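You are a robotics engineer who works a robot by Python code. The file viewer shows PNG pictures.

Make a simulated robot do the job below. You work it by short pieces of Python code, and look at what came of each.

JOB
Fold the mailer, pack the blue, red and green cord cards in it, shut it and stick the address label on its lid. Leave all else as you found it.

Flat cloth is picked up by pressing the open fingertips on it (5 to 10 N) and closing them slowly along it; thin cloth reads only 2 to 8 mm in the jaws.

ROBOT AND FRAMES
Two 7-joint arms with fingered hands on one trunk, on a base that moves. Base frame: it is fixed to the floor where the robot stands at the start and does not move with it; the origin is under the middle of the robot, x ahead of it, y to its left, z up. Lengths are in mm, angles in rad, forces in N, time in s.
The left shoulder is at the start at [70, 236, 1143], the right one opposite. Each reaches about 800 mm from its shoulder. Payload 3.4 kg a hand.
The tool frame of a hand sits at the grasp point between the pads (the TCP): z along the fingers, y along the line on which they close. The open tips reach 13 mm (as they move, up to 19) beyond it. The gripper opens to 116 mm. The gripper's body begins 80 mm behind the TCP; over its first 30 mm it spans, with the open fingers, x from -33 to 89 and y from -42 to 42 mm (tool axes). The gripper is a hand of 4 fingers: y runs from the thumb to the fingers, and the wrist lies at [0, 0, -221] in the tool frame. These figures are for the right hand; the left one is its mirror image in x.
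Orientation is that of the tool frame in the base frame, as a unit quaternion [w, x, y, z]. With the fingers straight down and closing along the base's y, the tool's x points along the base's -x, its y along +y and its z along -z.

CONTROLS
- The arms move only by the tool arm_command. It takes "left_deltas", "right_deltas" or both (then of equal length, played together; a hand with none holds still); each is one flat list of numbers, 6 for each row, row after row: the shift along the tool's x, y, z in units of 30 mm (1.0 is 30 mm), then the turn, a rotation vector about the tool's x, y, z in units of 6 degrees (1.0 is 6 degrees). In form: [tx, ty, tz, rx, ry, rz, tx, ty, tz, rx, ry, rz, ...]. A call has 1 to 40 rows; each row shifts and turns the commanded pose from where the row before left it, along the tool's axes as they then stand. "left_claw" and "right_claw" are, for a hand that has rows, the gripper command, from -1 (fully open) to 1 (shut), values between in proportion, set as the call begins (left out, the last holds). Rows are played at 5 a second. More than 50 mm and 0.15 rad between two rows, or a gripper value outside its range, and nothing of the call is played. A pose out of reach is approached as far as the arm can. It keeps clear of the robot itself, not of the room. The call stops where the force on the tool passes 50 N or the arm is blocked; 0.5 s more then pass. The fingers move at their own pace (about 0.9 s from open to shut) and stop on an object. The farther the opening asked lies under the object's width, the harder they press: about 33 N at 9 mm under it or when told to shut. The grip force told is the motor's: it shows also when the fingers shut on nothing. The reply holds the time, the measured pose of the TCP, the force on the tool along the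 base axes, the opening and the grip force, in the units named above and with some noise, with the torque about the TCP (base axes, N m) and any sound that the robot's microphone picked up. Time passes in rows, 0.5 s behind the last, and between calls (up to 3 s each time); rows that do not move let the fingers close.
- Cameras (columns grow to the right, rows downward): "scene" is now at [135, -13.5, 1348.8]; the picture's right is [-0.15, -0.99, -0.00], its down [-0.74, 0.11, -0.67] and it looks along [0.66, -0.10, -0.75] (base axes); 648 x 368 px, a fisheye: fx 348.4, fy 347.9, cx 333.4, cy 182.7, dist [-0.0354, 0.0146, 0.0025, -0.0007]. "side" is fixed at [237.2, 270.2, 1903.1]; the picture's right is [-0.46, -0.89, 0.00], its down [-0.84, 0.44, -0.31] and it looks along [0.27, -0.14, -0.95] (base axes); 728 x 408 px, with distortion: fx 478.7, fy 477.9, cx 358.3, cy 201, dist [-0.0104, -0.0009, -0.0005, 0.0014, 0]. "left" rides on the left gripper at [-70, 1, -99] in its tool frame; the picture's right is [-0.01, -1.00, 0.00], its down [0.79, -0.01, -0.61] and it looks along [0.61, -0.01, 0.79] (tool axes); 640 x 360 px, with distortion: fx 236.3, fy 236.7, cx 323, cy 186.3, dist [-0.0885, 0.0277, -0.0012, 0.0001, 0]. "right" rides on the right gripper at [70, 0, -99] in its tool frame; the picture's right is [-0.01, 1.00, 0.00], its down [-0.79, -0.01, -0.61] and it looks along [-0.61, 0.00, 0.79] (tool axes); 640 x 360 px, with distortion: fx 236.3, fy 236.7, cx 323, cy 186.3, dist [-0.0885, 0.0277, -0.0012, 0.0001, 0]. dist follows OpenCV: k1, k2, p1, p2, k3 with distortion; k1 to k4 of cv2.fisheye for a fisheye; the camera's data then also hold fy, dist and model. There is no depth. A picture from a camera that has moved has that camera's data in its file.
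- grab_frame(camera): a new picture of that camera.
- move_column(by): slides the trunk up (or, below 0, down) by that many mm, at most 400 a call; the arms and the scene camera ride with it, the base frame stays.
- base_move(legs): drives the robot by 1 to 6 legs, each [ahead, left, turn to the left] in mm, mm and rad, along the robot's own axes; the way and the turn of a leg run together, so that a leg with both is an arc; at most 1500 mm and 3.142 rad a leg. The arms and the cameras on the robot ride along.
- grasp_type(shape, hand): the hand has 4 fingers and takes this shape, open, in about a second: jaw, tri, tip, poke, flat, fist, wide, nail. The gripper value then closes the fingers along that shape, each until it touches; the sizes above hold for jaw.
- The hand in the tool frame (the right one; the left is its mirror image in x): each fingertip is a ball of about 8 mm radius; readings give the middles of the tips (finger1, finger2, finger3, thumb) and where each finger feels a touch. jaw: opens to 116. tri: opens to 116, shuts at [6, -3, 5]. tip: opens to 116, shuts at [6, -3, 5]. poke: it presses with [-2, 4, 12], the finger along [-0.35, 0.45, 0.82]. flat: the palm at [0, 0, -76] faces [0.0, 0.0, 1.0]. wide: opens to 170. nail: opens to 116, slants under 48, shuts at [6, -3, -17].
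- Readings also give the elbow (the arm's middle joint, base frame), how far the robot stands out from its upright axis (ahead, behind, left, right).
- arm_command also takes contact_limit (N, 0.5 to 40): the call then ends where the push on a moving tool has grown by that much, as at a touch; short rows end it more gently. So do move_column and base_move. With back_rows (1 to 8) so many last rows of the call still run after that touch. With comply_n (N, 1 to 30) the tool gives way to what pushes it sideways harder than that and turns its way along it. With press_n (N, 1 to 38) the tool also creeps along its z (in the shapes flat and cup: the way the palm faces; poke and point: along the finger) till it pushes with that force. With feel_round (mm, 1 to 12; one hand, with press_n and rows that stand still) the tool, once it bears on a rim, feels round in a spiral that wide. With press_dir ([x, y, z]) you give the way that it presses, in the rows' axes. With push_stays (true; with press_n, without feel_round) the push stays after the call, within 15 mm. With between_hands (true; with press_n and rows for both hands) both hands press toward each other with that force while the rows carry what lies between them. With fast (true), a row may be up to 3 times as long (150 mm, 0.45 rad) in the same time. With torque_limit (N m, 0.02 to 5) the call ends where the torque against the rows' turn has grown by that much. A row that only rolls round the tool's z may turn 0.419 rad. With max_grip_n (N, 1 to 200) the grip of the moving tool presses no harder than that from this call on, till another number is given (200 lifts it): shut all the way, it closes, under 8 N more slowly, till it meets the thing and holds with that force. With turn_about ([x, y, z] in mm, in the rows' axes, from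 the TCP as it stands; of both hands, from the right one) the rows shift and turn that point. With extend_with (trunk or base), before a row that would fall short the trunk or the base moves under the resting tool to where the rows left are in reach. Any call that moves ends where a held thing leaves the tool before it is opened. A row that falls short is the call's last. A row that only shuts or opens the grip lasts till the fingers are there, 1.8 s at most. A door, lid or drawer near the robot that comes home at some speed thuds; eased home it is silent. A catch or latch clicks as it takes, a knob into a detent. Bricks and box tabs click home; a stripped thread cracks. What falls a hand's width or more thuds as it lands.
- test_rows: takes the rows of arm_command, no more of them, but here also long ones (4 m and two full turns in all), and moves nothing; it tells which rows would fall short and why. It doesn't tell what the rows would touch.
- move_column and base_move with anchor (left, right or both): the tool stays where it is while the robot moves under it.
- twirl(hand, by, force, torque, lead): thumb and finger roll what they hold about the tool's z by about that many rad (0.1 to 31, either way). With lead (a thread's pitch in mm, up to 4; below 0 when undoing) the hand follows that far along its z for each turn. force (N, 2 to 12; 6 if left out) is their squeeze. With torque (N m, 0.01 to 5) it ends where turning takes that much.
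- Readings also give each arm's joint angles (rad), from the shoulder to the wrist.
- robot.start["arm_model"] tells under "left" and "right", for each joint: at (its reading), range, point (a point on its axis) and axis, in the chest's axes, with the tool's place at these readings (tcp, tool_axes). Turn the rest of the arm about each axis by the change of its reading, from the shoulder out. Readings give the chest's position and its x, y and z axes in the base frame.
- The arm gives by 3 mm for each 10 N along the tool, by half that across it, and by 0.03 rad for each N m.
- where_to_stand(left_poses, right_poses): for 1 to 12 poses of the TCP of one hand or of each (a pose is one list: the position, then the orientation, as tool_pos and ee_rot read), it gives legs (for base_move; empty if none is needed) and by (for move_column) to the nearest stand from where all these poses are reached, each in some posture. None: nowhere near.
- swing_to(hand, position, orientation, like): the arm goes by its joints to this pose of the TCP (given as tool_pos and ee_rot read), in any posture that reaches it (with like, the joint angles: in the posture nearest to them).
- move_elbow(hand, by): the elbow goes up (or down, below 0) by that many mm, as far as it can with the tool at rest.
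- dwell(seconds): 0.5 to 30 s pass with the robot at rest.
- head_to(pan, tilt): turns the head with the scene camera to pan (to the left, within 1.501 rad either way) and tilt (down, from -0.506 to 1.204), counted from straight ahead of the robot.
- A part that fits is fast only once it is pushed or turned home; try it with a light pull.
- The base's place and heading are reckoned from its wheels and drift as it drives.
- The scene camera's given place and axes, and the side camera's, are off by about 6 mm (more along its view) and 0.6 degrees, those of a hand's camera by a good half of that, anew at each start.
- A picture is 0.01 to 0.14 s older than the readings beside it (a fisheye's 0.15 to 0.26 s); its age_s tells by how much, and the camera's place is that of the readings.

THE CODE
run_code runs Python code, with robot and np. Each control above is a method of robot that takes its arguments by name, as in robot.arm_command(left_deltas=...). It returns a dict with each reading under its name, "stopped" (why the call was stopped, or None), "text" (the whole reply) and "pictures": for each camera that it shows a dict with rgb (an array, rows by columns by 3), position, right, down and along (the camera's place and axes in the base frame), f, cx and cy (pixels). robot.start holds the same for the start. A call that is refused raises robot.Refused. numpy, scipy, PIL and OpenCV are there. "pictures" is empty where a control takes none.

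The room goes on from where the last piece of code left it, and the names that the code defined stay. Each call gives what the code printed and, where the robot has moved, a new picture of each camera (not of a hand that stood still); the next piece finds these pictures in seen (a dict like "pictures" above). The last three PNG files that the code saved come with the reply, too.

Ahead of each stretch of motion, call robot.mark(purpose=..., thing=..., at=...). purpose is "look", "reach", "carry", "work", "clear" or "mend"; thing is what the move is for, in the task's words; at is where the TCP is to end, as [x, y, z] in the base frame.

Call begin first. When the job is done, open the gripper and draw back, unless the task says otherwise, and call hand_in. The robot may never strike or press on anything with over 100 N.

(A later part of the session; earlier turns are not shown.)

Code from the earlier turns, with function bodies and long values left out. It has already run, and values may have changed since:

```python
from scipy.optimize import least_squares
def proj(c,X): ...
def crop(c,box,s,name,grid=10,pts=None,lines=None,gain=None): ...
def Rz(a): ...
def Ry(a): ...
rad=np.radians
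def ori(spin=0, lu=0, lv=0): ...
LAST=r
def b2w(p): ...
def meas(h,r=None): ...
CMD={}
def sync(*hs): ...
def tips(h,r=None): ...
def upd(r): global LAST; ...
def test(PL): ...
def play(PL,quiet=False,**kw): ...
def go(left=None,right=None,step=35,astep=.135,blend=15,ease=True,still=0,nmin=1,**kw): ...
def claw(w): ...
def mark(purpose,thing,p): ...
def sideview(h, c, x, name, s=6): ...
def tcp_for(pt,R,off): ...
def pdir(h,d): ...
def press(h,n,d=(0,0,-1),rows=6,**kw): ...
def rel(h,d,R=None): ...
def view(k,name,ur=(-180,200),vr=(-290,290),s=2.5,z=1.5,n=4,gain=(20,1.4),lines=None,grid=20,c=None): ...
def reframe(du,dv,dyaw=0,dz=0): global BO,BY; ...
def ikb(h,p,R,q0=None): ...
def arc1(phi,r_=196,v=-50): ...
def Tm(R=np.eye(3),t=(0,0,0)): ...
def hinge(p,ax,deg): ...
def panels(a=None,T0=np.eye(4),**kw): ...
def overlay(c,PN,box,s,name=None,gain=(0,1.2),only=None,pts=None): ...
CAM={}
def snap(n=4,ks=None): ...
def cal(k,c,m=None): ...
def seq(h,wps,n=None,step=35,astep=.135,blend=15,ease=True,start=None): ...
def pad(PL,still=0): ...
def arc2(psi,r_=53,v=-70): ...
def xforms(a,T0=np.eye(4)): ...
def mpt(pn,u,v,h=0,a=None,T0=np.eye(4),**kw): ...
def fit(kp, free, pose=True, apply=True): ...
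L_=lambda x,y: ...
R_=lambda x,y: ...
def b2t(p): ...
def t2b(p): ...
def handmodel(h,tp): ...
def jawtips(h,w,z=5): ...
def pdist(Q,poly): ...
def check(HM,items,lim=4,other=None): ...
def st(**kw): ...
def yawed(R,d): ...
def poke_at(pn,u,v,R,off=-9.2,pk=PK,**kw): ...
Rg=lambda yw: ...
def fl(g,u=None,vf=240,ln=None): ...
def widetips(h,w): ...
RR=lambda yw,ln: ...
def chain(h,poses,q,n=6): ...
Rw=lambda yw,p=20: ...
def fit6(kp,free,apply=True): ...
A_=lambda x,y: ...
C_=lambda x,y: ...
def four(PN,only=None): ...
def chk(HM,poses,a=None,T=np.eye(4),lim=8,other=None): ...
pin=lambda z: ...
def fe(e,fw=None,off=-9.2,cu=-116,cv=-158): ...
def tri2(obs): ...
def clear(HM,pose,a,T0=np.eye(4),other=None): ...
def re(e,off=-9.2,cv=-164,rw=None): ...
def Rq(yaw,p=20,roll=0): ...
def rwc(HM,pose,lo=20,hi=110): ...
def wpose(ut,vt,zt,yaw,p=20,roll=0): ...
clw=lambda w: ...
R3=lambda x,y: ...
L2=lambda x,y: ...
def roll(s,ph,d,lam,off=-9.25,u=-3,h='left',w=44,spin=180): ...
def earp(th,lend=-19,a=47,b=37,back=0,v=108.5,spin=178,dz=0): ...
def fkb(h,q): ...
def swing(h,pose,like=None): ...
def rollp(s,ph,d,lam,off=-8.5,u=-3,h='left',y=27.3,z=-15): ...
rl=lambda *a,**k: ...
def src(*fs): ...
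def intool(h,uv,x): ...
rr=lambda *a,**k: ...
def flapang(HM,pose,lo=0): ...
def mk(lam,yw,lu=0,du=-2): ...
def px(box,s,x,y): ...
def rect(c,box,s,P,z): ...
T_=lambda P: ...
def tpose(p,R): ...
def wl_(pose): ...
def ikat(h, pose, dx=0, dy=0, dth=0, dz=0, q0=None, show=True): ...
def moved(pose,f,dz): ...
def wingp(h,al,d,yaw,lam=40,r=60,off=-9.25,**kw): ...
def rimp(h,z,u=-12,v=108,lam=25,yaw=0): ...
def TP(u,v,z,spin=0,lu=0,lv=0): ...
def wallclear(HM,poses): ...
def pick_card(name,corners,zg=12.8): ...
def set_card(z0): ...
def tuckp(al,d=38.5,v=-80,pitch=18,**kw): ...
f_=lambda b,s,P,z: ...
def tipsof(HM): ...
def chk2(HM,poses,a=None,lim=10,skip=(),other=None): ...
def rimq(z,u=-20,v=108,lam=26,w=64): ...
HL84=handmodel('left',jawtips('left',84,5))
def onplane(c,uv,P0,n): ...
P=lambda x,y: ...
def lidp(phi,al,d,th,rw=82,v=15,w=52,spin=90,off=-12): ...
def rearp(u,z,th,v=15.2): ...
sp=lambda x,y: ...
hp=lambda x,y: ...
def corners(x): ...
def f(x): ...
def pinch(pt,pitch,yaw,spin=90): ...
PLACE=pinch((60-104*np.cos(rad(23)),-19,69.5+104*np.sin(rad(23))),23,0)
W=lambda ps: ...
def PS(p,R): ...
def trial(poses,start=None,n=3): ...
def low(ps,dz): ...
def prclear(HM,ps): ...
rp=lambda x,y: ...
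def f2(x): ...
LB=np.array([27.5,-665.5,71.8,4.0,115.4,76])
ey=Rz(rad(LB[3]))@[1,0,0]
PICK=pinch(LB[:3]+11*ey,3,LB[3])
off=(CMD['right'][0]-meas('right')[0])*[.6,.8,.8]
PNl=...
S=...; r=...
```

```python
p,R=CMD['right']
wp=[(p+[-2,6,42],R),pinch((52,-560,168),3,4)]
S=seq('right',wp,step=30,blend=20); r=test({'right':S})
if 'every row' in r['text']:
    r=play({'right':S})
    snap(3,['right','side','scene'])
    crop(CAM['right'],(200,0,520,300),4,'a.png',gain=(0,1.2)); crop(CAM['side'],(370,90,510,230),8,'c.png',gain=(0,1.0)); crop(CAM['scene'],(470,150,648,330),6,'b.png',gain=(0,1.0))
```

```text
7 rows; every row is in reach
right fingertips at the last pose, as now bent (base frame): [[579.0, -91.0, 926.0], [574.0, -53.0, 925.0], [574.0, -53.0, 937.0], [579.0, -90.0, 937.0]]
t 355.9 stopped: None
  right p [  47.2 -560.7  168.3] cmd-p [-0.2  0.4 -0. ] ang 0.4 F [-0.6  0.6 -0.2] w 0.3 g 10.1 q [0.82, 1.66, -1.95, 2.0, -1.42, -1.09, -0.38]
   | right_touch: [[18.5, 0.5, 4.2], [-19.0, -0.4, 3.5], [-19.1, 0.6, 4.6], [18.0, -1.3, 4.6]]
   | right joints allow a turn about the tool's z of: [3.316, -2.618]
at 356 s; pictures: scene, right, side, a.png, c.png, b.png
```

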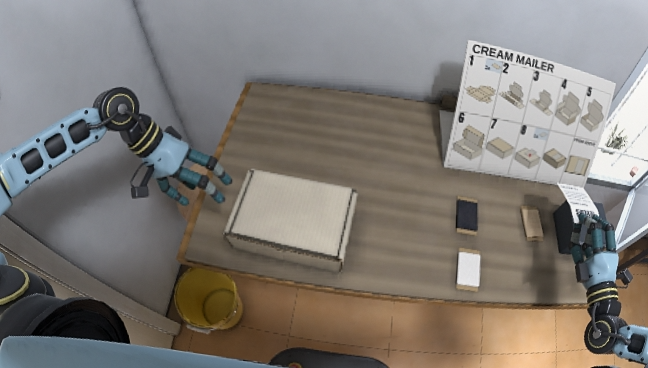

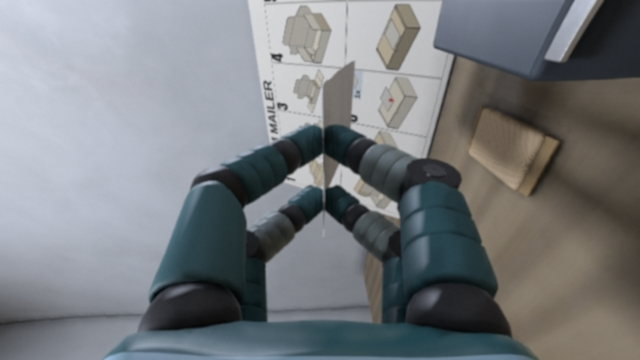

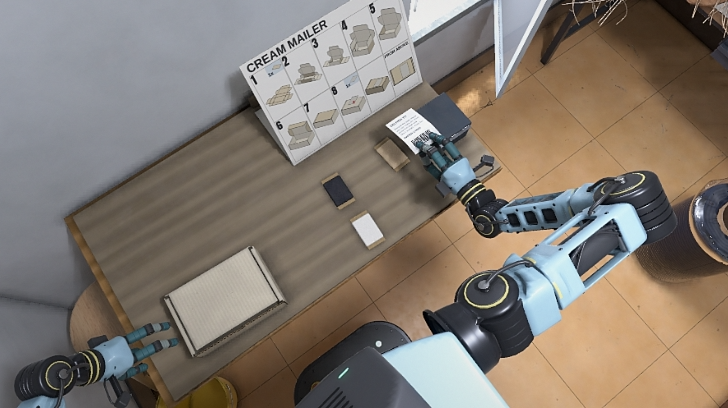

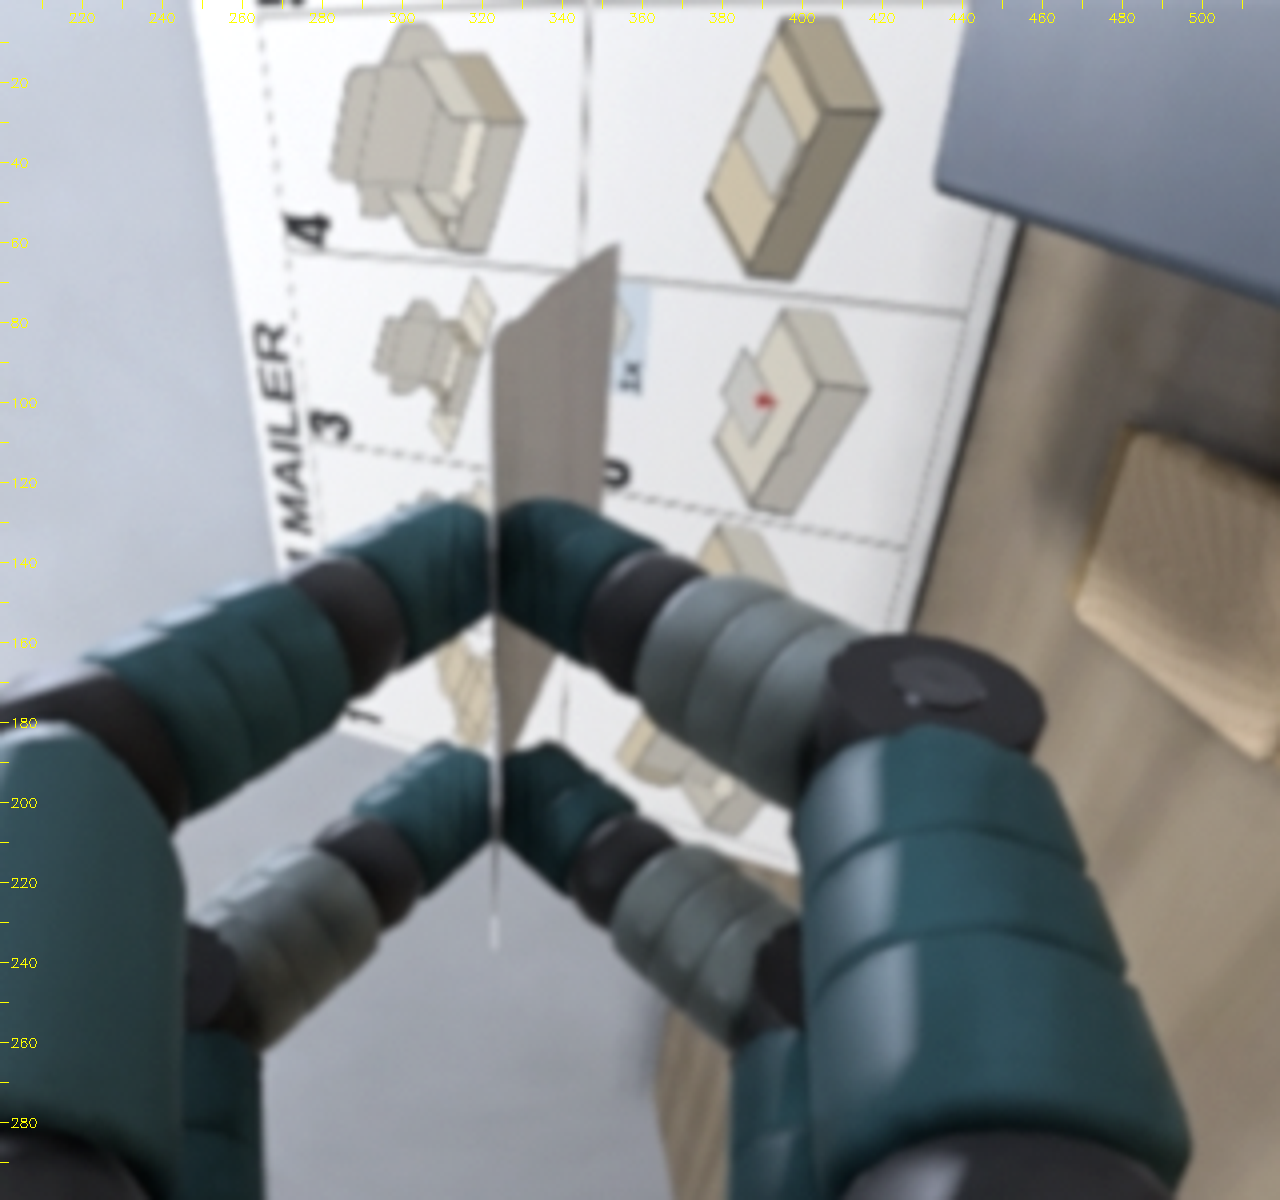

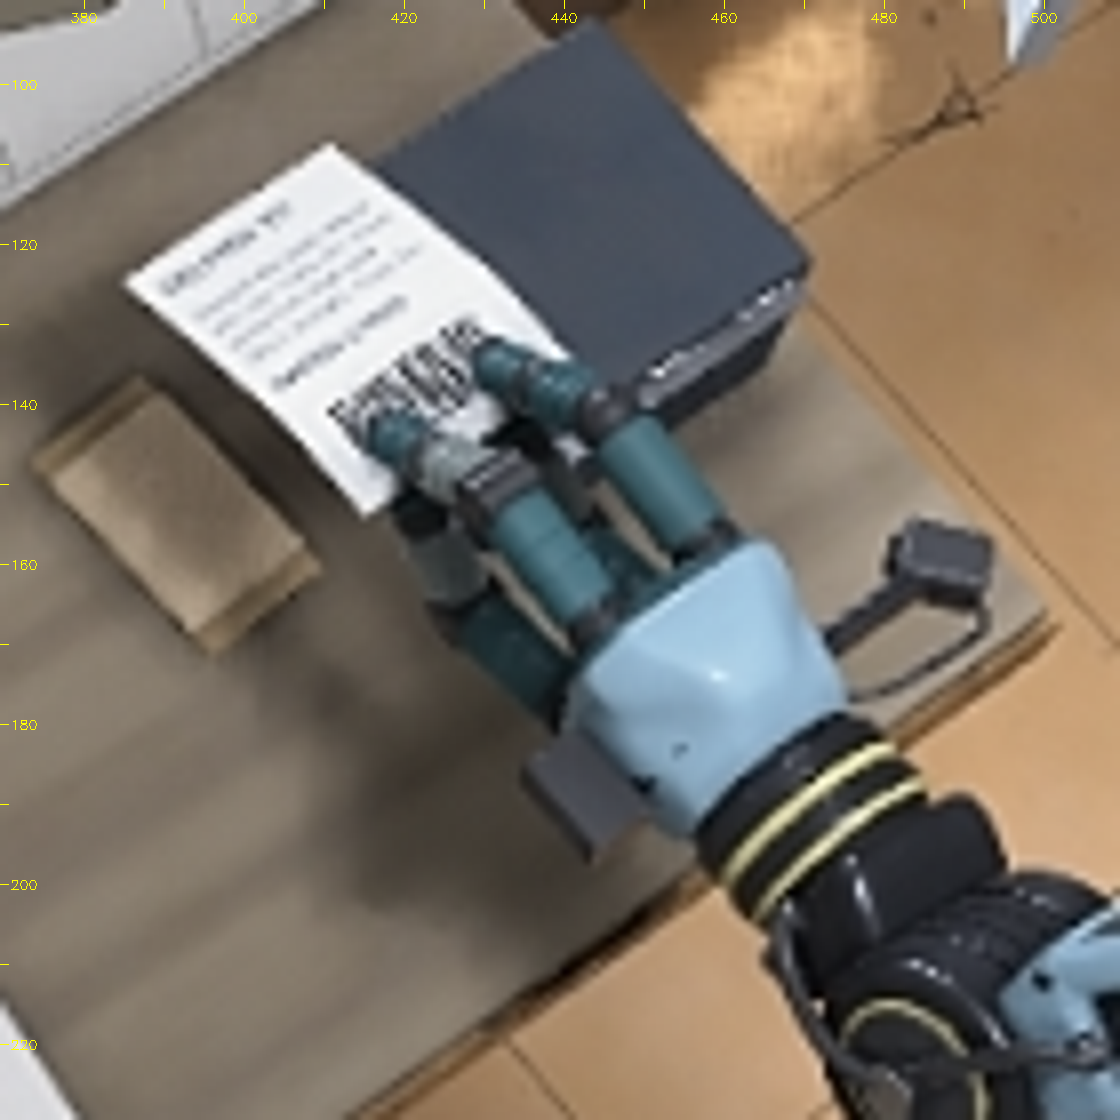

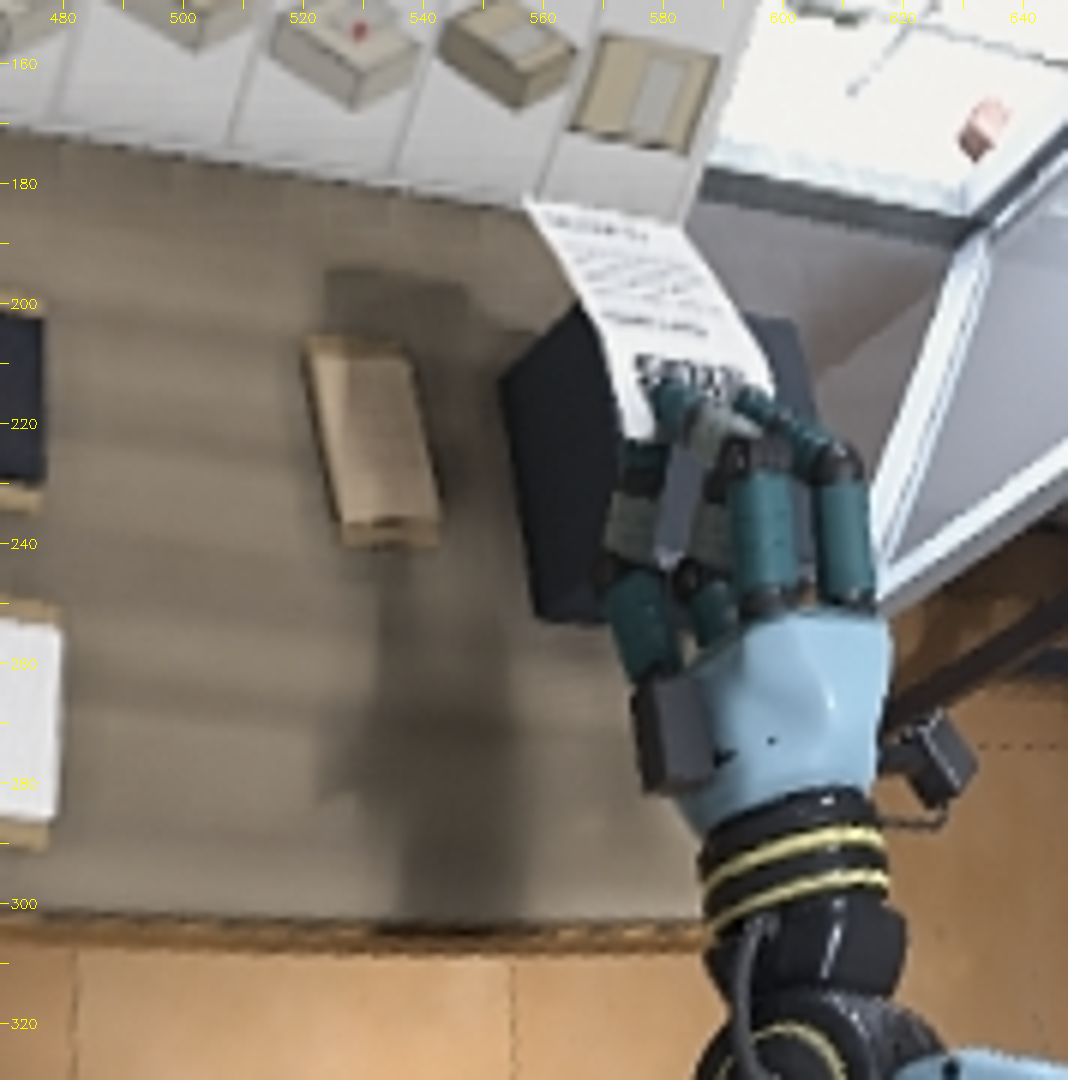

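```python
def labpts(ps,dep=11,lat=0,yaw=0,a1=14,a2=4,L=115.5,W=76):
    # label outline in the box frame from the tool pose; tool +y is down
    P=[np.array([0,0,4-dep])]; ang=0
    for a in (0,a1,a2):
        ang+=a; P.append(P[-1]+L/3*np.array([0,np.sin(rad(ang)),np.cos(rad(ang))]))
    Q=[p+[-W/2,0,0] for p in P]+[p+[W/2,0,0] for p in P[::-1]]; Q=np.array(Q+Q[:1])
    Q=(Q-[0,0,4])@Ry(rad(yaw)).T+[lat,0,4]
    return Q@ps[1].T+ps[0]
ps=meas('right'); cS=CAM['side']; cR=CAM['right']
sp=lambda x,y:np.array([370+x/8-.5,90+y/8-.5]); rp=lambda x,y:np.array([200+x/4-.5,y/4-.5])
def g(x):
    Q=b2w(labpts(ps,*x[:5])); sh=np.array([x[5],x[6],0]); r=[]
    for i,p in ((0,(364,517)),(3,(122,285)),(4,(331,142))): r+=list((proj(cS,Q[i]+sh)[0]-sp(*p))*2)
    T=b2w(tips('right'))
    for i,p in ((2,(393,435)),(3,(497,363))): r+=list((proj(cS,T[i]+sh)[0]-sp(*p))*1.5)
    for i,p,w in ((4,(619,243),.9),(6,(495,335),.5),(0,(494,947),.6)): r+=list((proj(cR,Q[i])[0]-rp(*p))*w)
    return np.array(r)
s=least_squares(g,[11,0,0,14,4,0,0]); print(s.x,np.round(s.fun,1)); LH=s.x[:5]
snap(4,['left']); four(panels(),only=['lid','fw','rw','sl','sr'])
```

```text
[11.9  0.1 -0.2  7.1 24.4  2.1  2.9] [ 0.2 -0.6  0.3 -0.7 -0.4  0.9  0.2  0.3 -0.2  0.3 -0.1  0.  -0.6 -0.1  0.2  0.4]
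at 356 s; pictures: a.png, b.png, c.png
```

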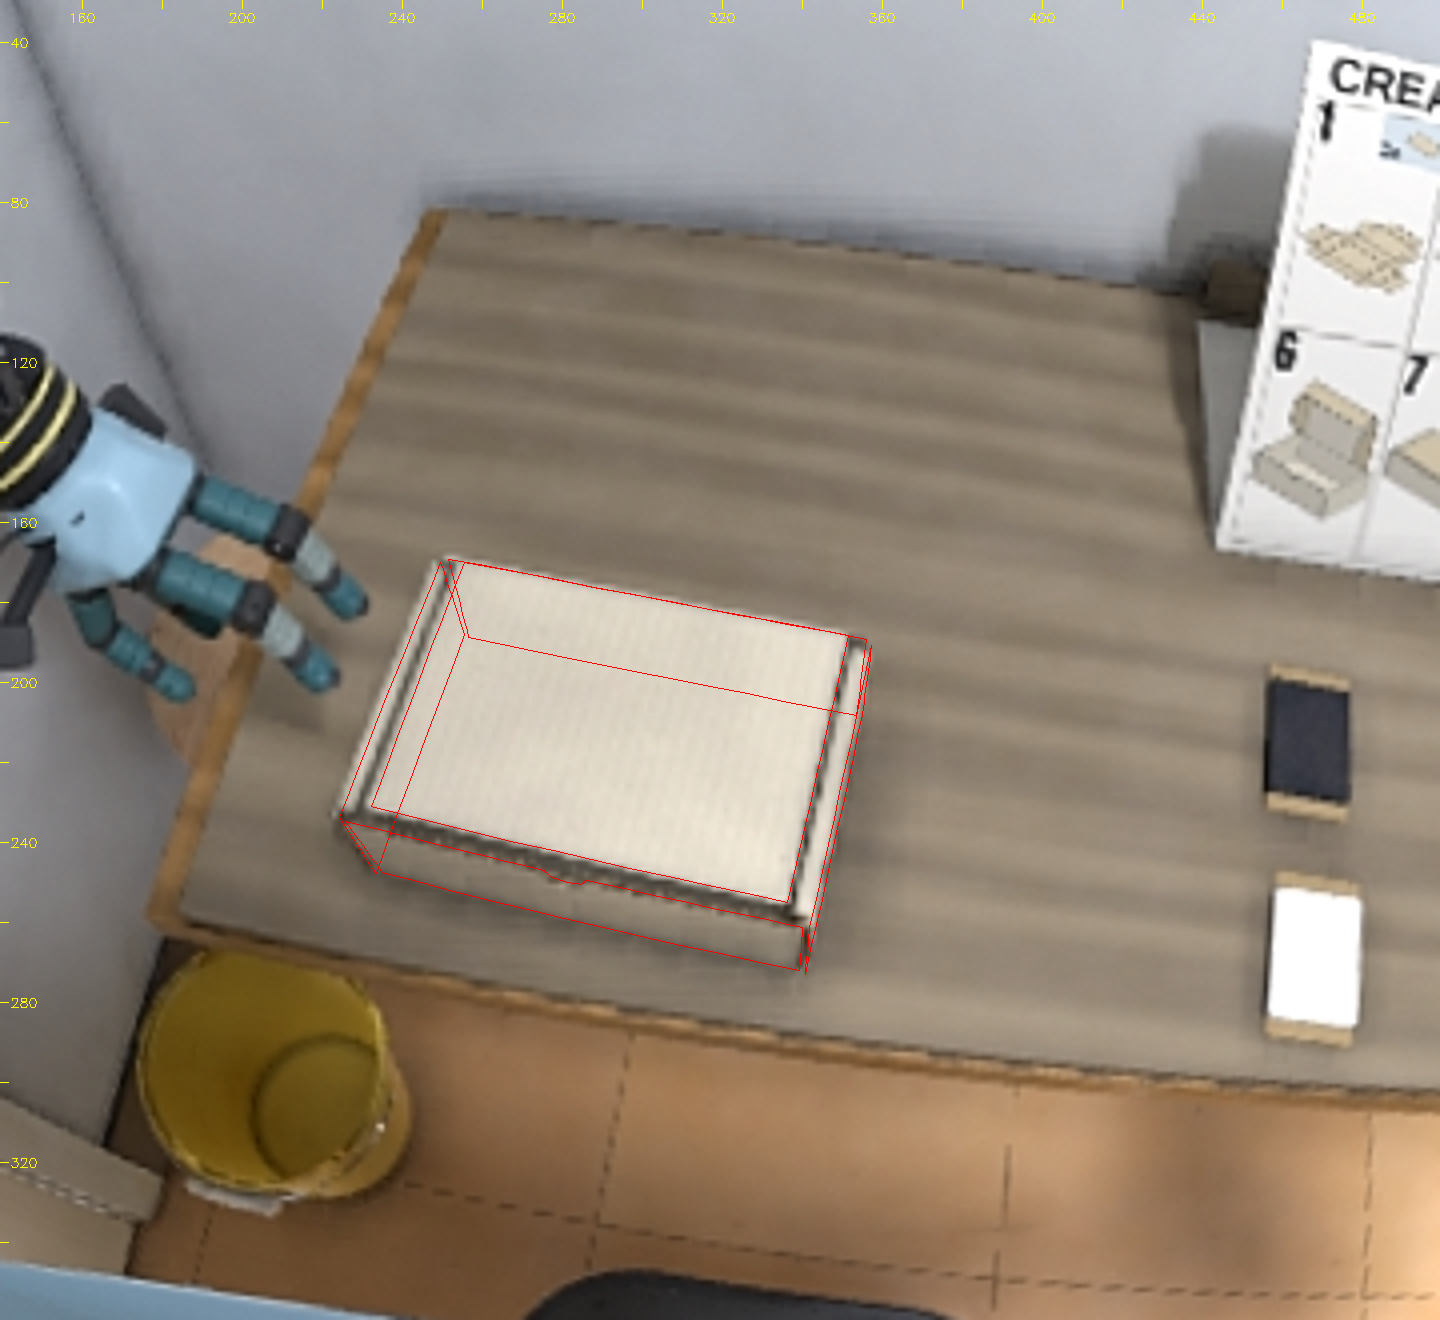

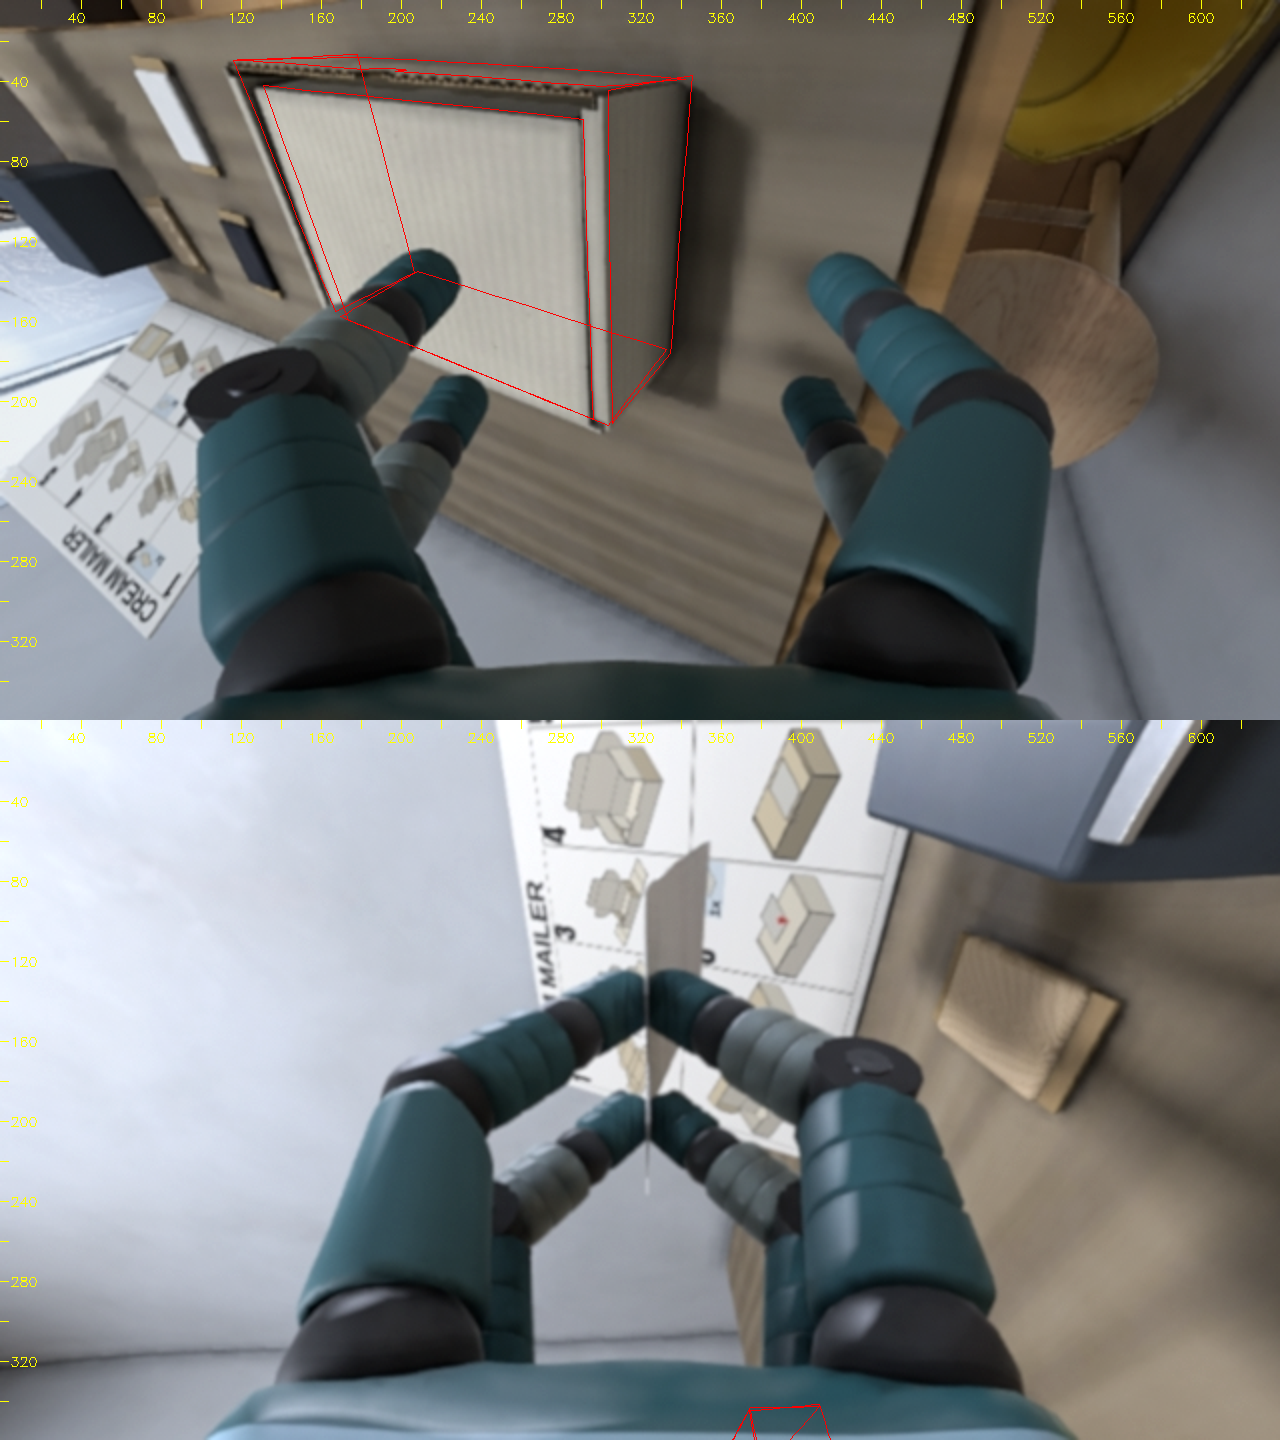

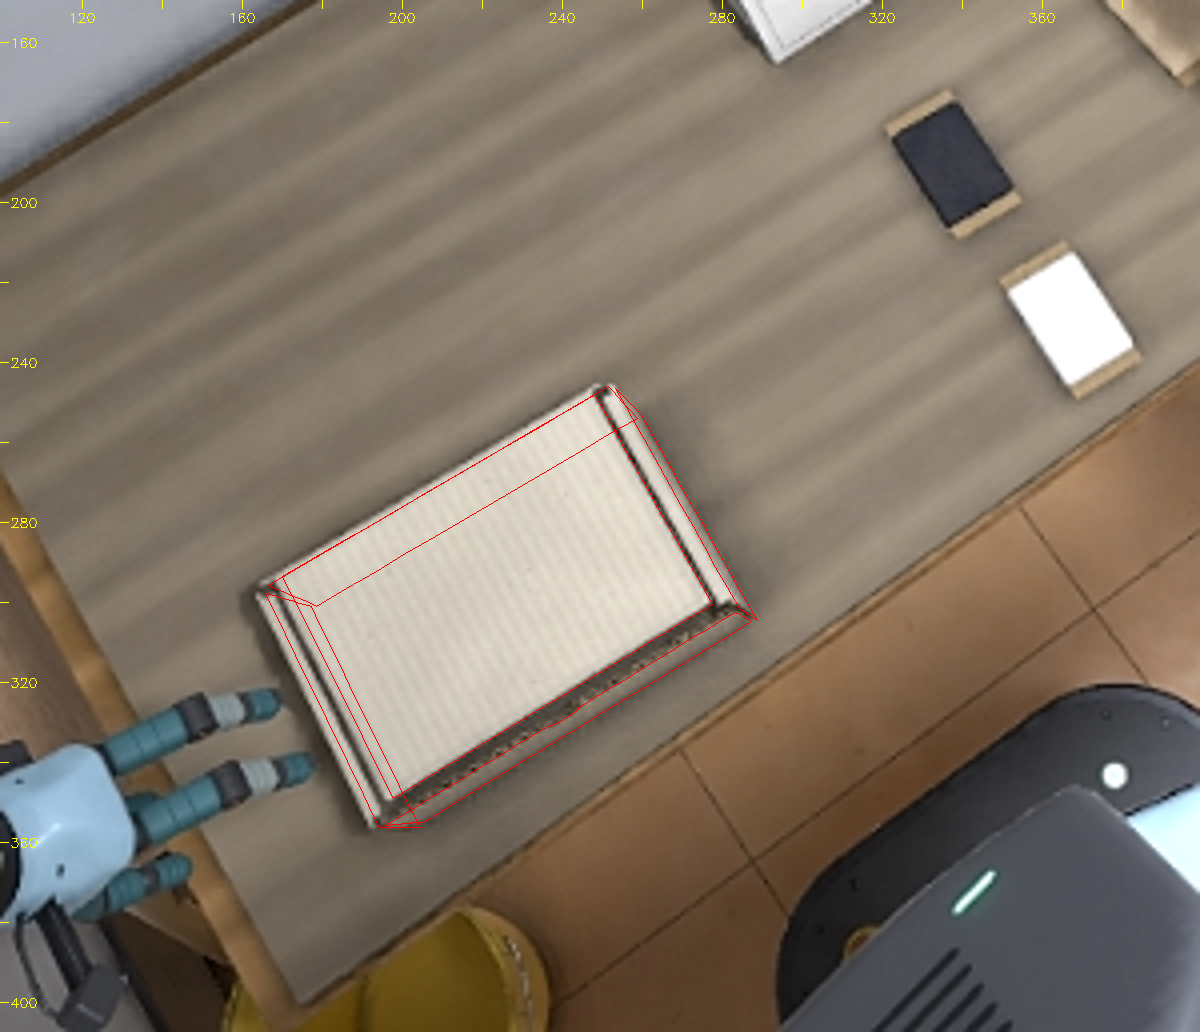

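```python
def pinch(pt,pitch,yaw,spin=90):
    R=yawed(ori(spin,-(90-pitch),0),yaw); return (tcp_for(pt,R,(0,0,4)),R)
VL=-18.5
HOV=pinch((-22,VL,139),18,0); TD=pinch((-23,VL,124),20,0); MID=pinch((-28,VL,111),27,0); FIN=pinch((-32.5,VL,99.5),34,0)
for nm,ps in (('hov',HOV),('td',TD)): print(nm,labpts(ps,12,0,0,12,10)[3])
car=[pinch((62,-340,152),9,3),pinch((22,-130,150),15,1),HOV]
SR=seq('right',car,step=40,blend=45)
RLp=ori(90,0,0); WAIT=PS((46,78,128),ori(92,0,6)); PIN=PS((46,VL,82.5),RLp)
SL=seq('left',[((5,125,138),ori(135,0,16)),WAIT],n=len(SR),blend=25)
HL6=handmodel('left',jawtips('left',6,5)); HR0=handmodel('right',jawtips('right',0,4)); HR12=handmodel('right',jawtips('right',12,4.5))
chk2(HL84,SL[:5],lim=40); chk2(HL6,SL[5:],lim=40)
chk2(HR0,[FIN],lim=25,other=(HL6,PIN)); chk2(HR12,[FIN],lim=25,other=(HL6,PIN))
r=test({'left':SL,'right':SR})
away=[PS(FIN[0]+[-24,0,12],FIN[1]),pinch((-66,-90,140),38,4),pinch((-30,-230,165),42,8)]
SL2=seq('left',[((46,VL+15,112),RLp),PIN,((-36,VL,82.5),RLp)],start=SL[-1],n=10,blend=2)
SR2=seq('right',[TD,MID,FIN]+away,start=SR[-1],n=10,blend=2)
r=test({'left':SL+SL2,'right':SR+SR2})
chain('left',[('w',WAIT),('pin',PIN),('end',((-36,VL,82.5),RLp))],np.array(LAST['left_joint angles']));
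```

```text
hov [66.  19.5 86.8]
td [63.2 19.5 68.8]
  
  
  f0m-fw 10@0; f0p-fw 12@0; f1m-fw 12@0; f0m-lid 13@0; f1m-lid 13@0; f0m-tuck 13@0; f1m-tuck 13@0; f1p-fw 14@0; f0t-lid 15@0; f1t-lid 15@0; f0t-tuck 18@0; f1t-tuck 18@0; f2t-hand 19@0; f3t-hand 19@0; f0p-tuck 20@0; f0p-lid 20@0; f1p-lid 20@0; f1p-tuck 20@0; f3m-hand 22@0; f2m-hand 22@0; f0t-fw 23@0; f1t-fw 24@0
  f0m-fw 7@0; f0m-lid 9@0; f1m-lid 9@0; f0m-tuck 9@0; f1m-tuck 9@0; f1m-fw 9@0; f0t-lid 10@0; f1t-lid 10@0; f0p-fw 11@0; f0t-tuck 13@0; f1t-tuck 13@0; f1p-fw 13@0; f3t-hand 14@0; f2t-hand 14@0; f0t-fw 18@0; f1t-fw 19@0; f3m-hand 20@0; f2m-hand 20@0; f0p-lid 21@0; f1p-lid 21@0; f0p-tuck 21@0; f1p-tuck 21@0
16 rows; every row is in reach
left fingertips at the last pose, as now bent (base frame): [[473.0, 576.0, 886.0], [477.0, 538.0, 890.0], [576.0, 549.0, 890.0], [572.0, 587.0, 886.0]]
right fingertips at the last pose, as now bent (base frame): [[464.0, 443.0, 899.0], [461.0, 481.0, 898.0], [465.0, 482.0, 910.0], [468.0, 445.0, 910.0]]
26 rows; right hand would fall short: row 22 (row 22: the arm would meet the robot's body; short by 20.0 mm and 0.017 rad; the last pose is in reach with the trunk moved by 50.0 mm; with extend_with the robot looks for a place from which the rows are in reach)
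left fingertips at the last pose, as now bent (base frame): [[399.0, 476.0, 842.0], [401.0, 438.0, 842.0], [501.0, 446.0, 842.0], [498.0, 483.0, 842.0]]
right fingertips at the last pose, as now bent (base frame): [[473.0, 232.0, 925.0], [464.0, 269.0, 925.0], [472.0, 270.0, 934.0], [479.0, 234.0, 934.0]]
w [1.08, 0.91, -1.29, 1.8, -1.81, 1.45, 0.82] err 0.0 0.0 elbow [-186.8  296.8  370.5] margin 0.56
pin [1.17, 0.58, -1.53, 1.67, -1.92, 1.43, 1.04] err 0.0 0.0 elbow [-127.3  226.4  357.8] margin 0.58
end [1.2, 0.71, -1.67, 2.01, -1.97, 1.39, 1.28] err 0.0 0.0 elbow [-146.4  258.2  368.6] margin 0.5
at 356 s; pictures: scene, side
```

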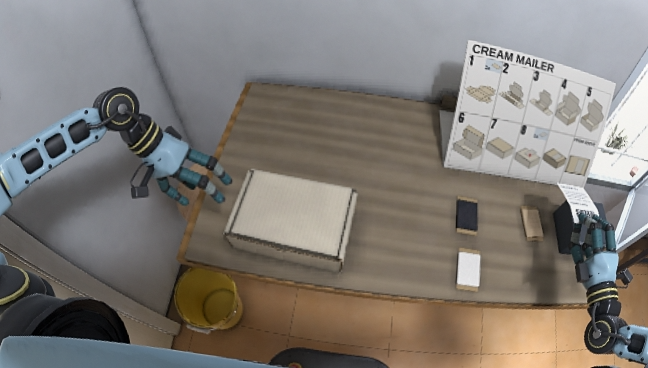

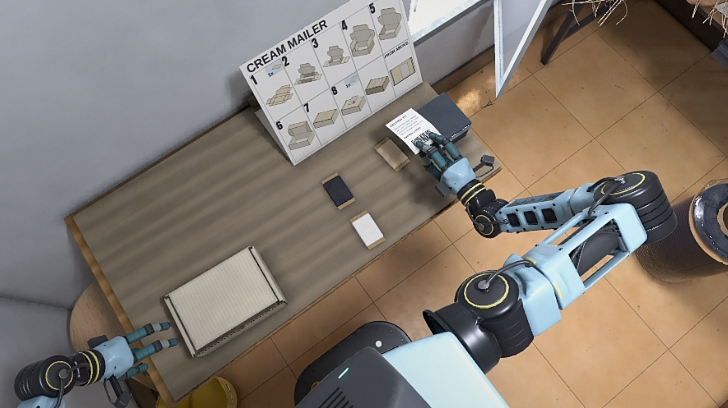

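```python
away=[pinch((-55,VL-2,106),40,0),pinch((-62,-75,122),52,3),pinch((-42,-215,160),62,6)]
SR2=seq('right',[TD,MID,FIN],start=SR[-1],n=5,blend=2); SR3=seq('right',away,start=FIN,n=12,blend=8,ease=False)
HR20=handmodel('right',jawtips('right',14,5)); chk2(HR20,SR3,lim=20,other=(HL6,PIN))
SL2=seq('left',[((46,VL+15,112),RLp),PIN],start=SL[-1],n=5,blend=2)
r2=test(pad({'left':SL+SL2,'right':SR+SR2+SR3}))
if 'every row' in r2['text']:
    mark('carry','address label',FIN[0])
    r=upd(robot.grasp_type(shape='jaw',hand='left')); sync('left')
    SL=seq('left',[((5,125,138),ori(135,0,16)),WAIT],n=len(SR),blend=25)
    r=play({'left':SL,'right':SR},left_claw=claw(6)); print(tips('right').mean(0),tips('left'))
    snap(3); PN=panels(); PN['lab']=labpts(meas('right'),12,0,0,12,10); four(PN,only=['lid','fw','lab'])
```

```text
f0m-fw 13@0; f0t-fw 13@0; f1m-fw 14@0; f1t-fw 15@0; f1t-lid 15@0; f0t-lid 15@0; f1t-tuck 15@0; f0t-tuck 15@0; f0m-lid 18@0; f0m-tuck 18@0; f1m-lid 18@0; f1m-tuck 18@0
33 rows; every row is in reach
left fingertips at the last pose, as now bent (base frame): [[480.0, 482.0, 842.0], [483.0, 444.0, 842.0], [583.0, 451.0, 842.0], [580.0, 489.0, 842.0]]
right fingertips at the last pose, as now bent (base frame): [[458.0, 246.0, 922.0], [450.0, 283.0, 921.0], [461.0, 285.0, 927.0], [467.0, 248.0, 927.0]]
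t 361.2 stopped: None
  left p [ 44.7  78.9 127.9] cmd-p [ 1.3 -0.9  0.1] ang 0.2 F [ 0.1  0.4 -0.5] w 5.9 g 0.0 q [0.97, 0.9, -1.16, 1.82, -1.87, 1.51, 0.81]
  right p [-27.5 -17.8 141.3] cmd-p [ 1.7 -0.7 -1.1] ang 0.5 F [ 0.9 -0.2  0.5] w 0.4 g 10.0 q [0.61, -0.12, -1.75, 1.58, -0.63, -1.85, -1.47]
   | right_touch: [[18.8, -0.2, 4.7], [-19.2, 0.7, 3.5], [-18.9, 0.3, 4.4], [18.5, 0.2, 2.8]]
   | left joints allow a turn about the tool's z of: [3.84, -2.269]
   | right joints allow a turn about the tool's z of: [1.047, -2.094]
[-24.  -17.8 140.1] [[ 32.6  96.  122.6]
 [ 33.9  59.7 125.2]
 [ 56.6  60.  124.4]
 [ 54.6  98.1 120.5]]
at 361 s; pictures: scene, right, left, side, a.png, b.png, c.png
```

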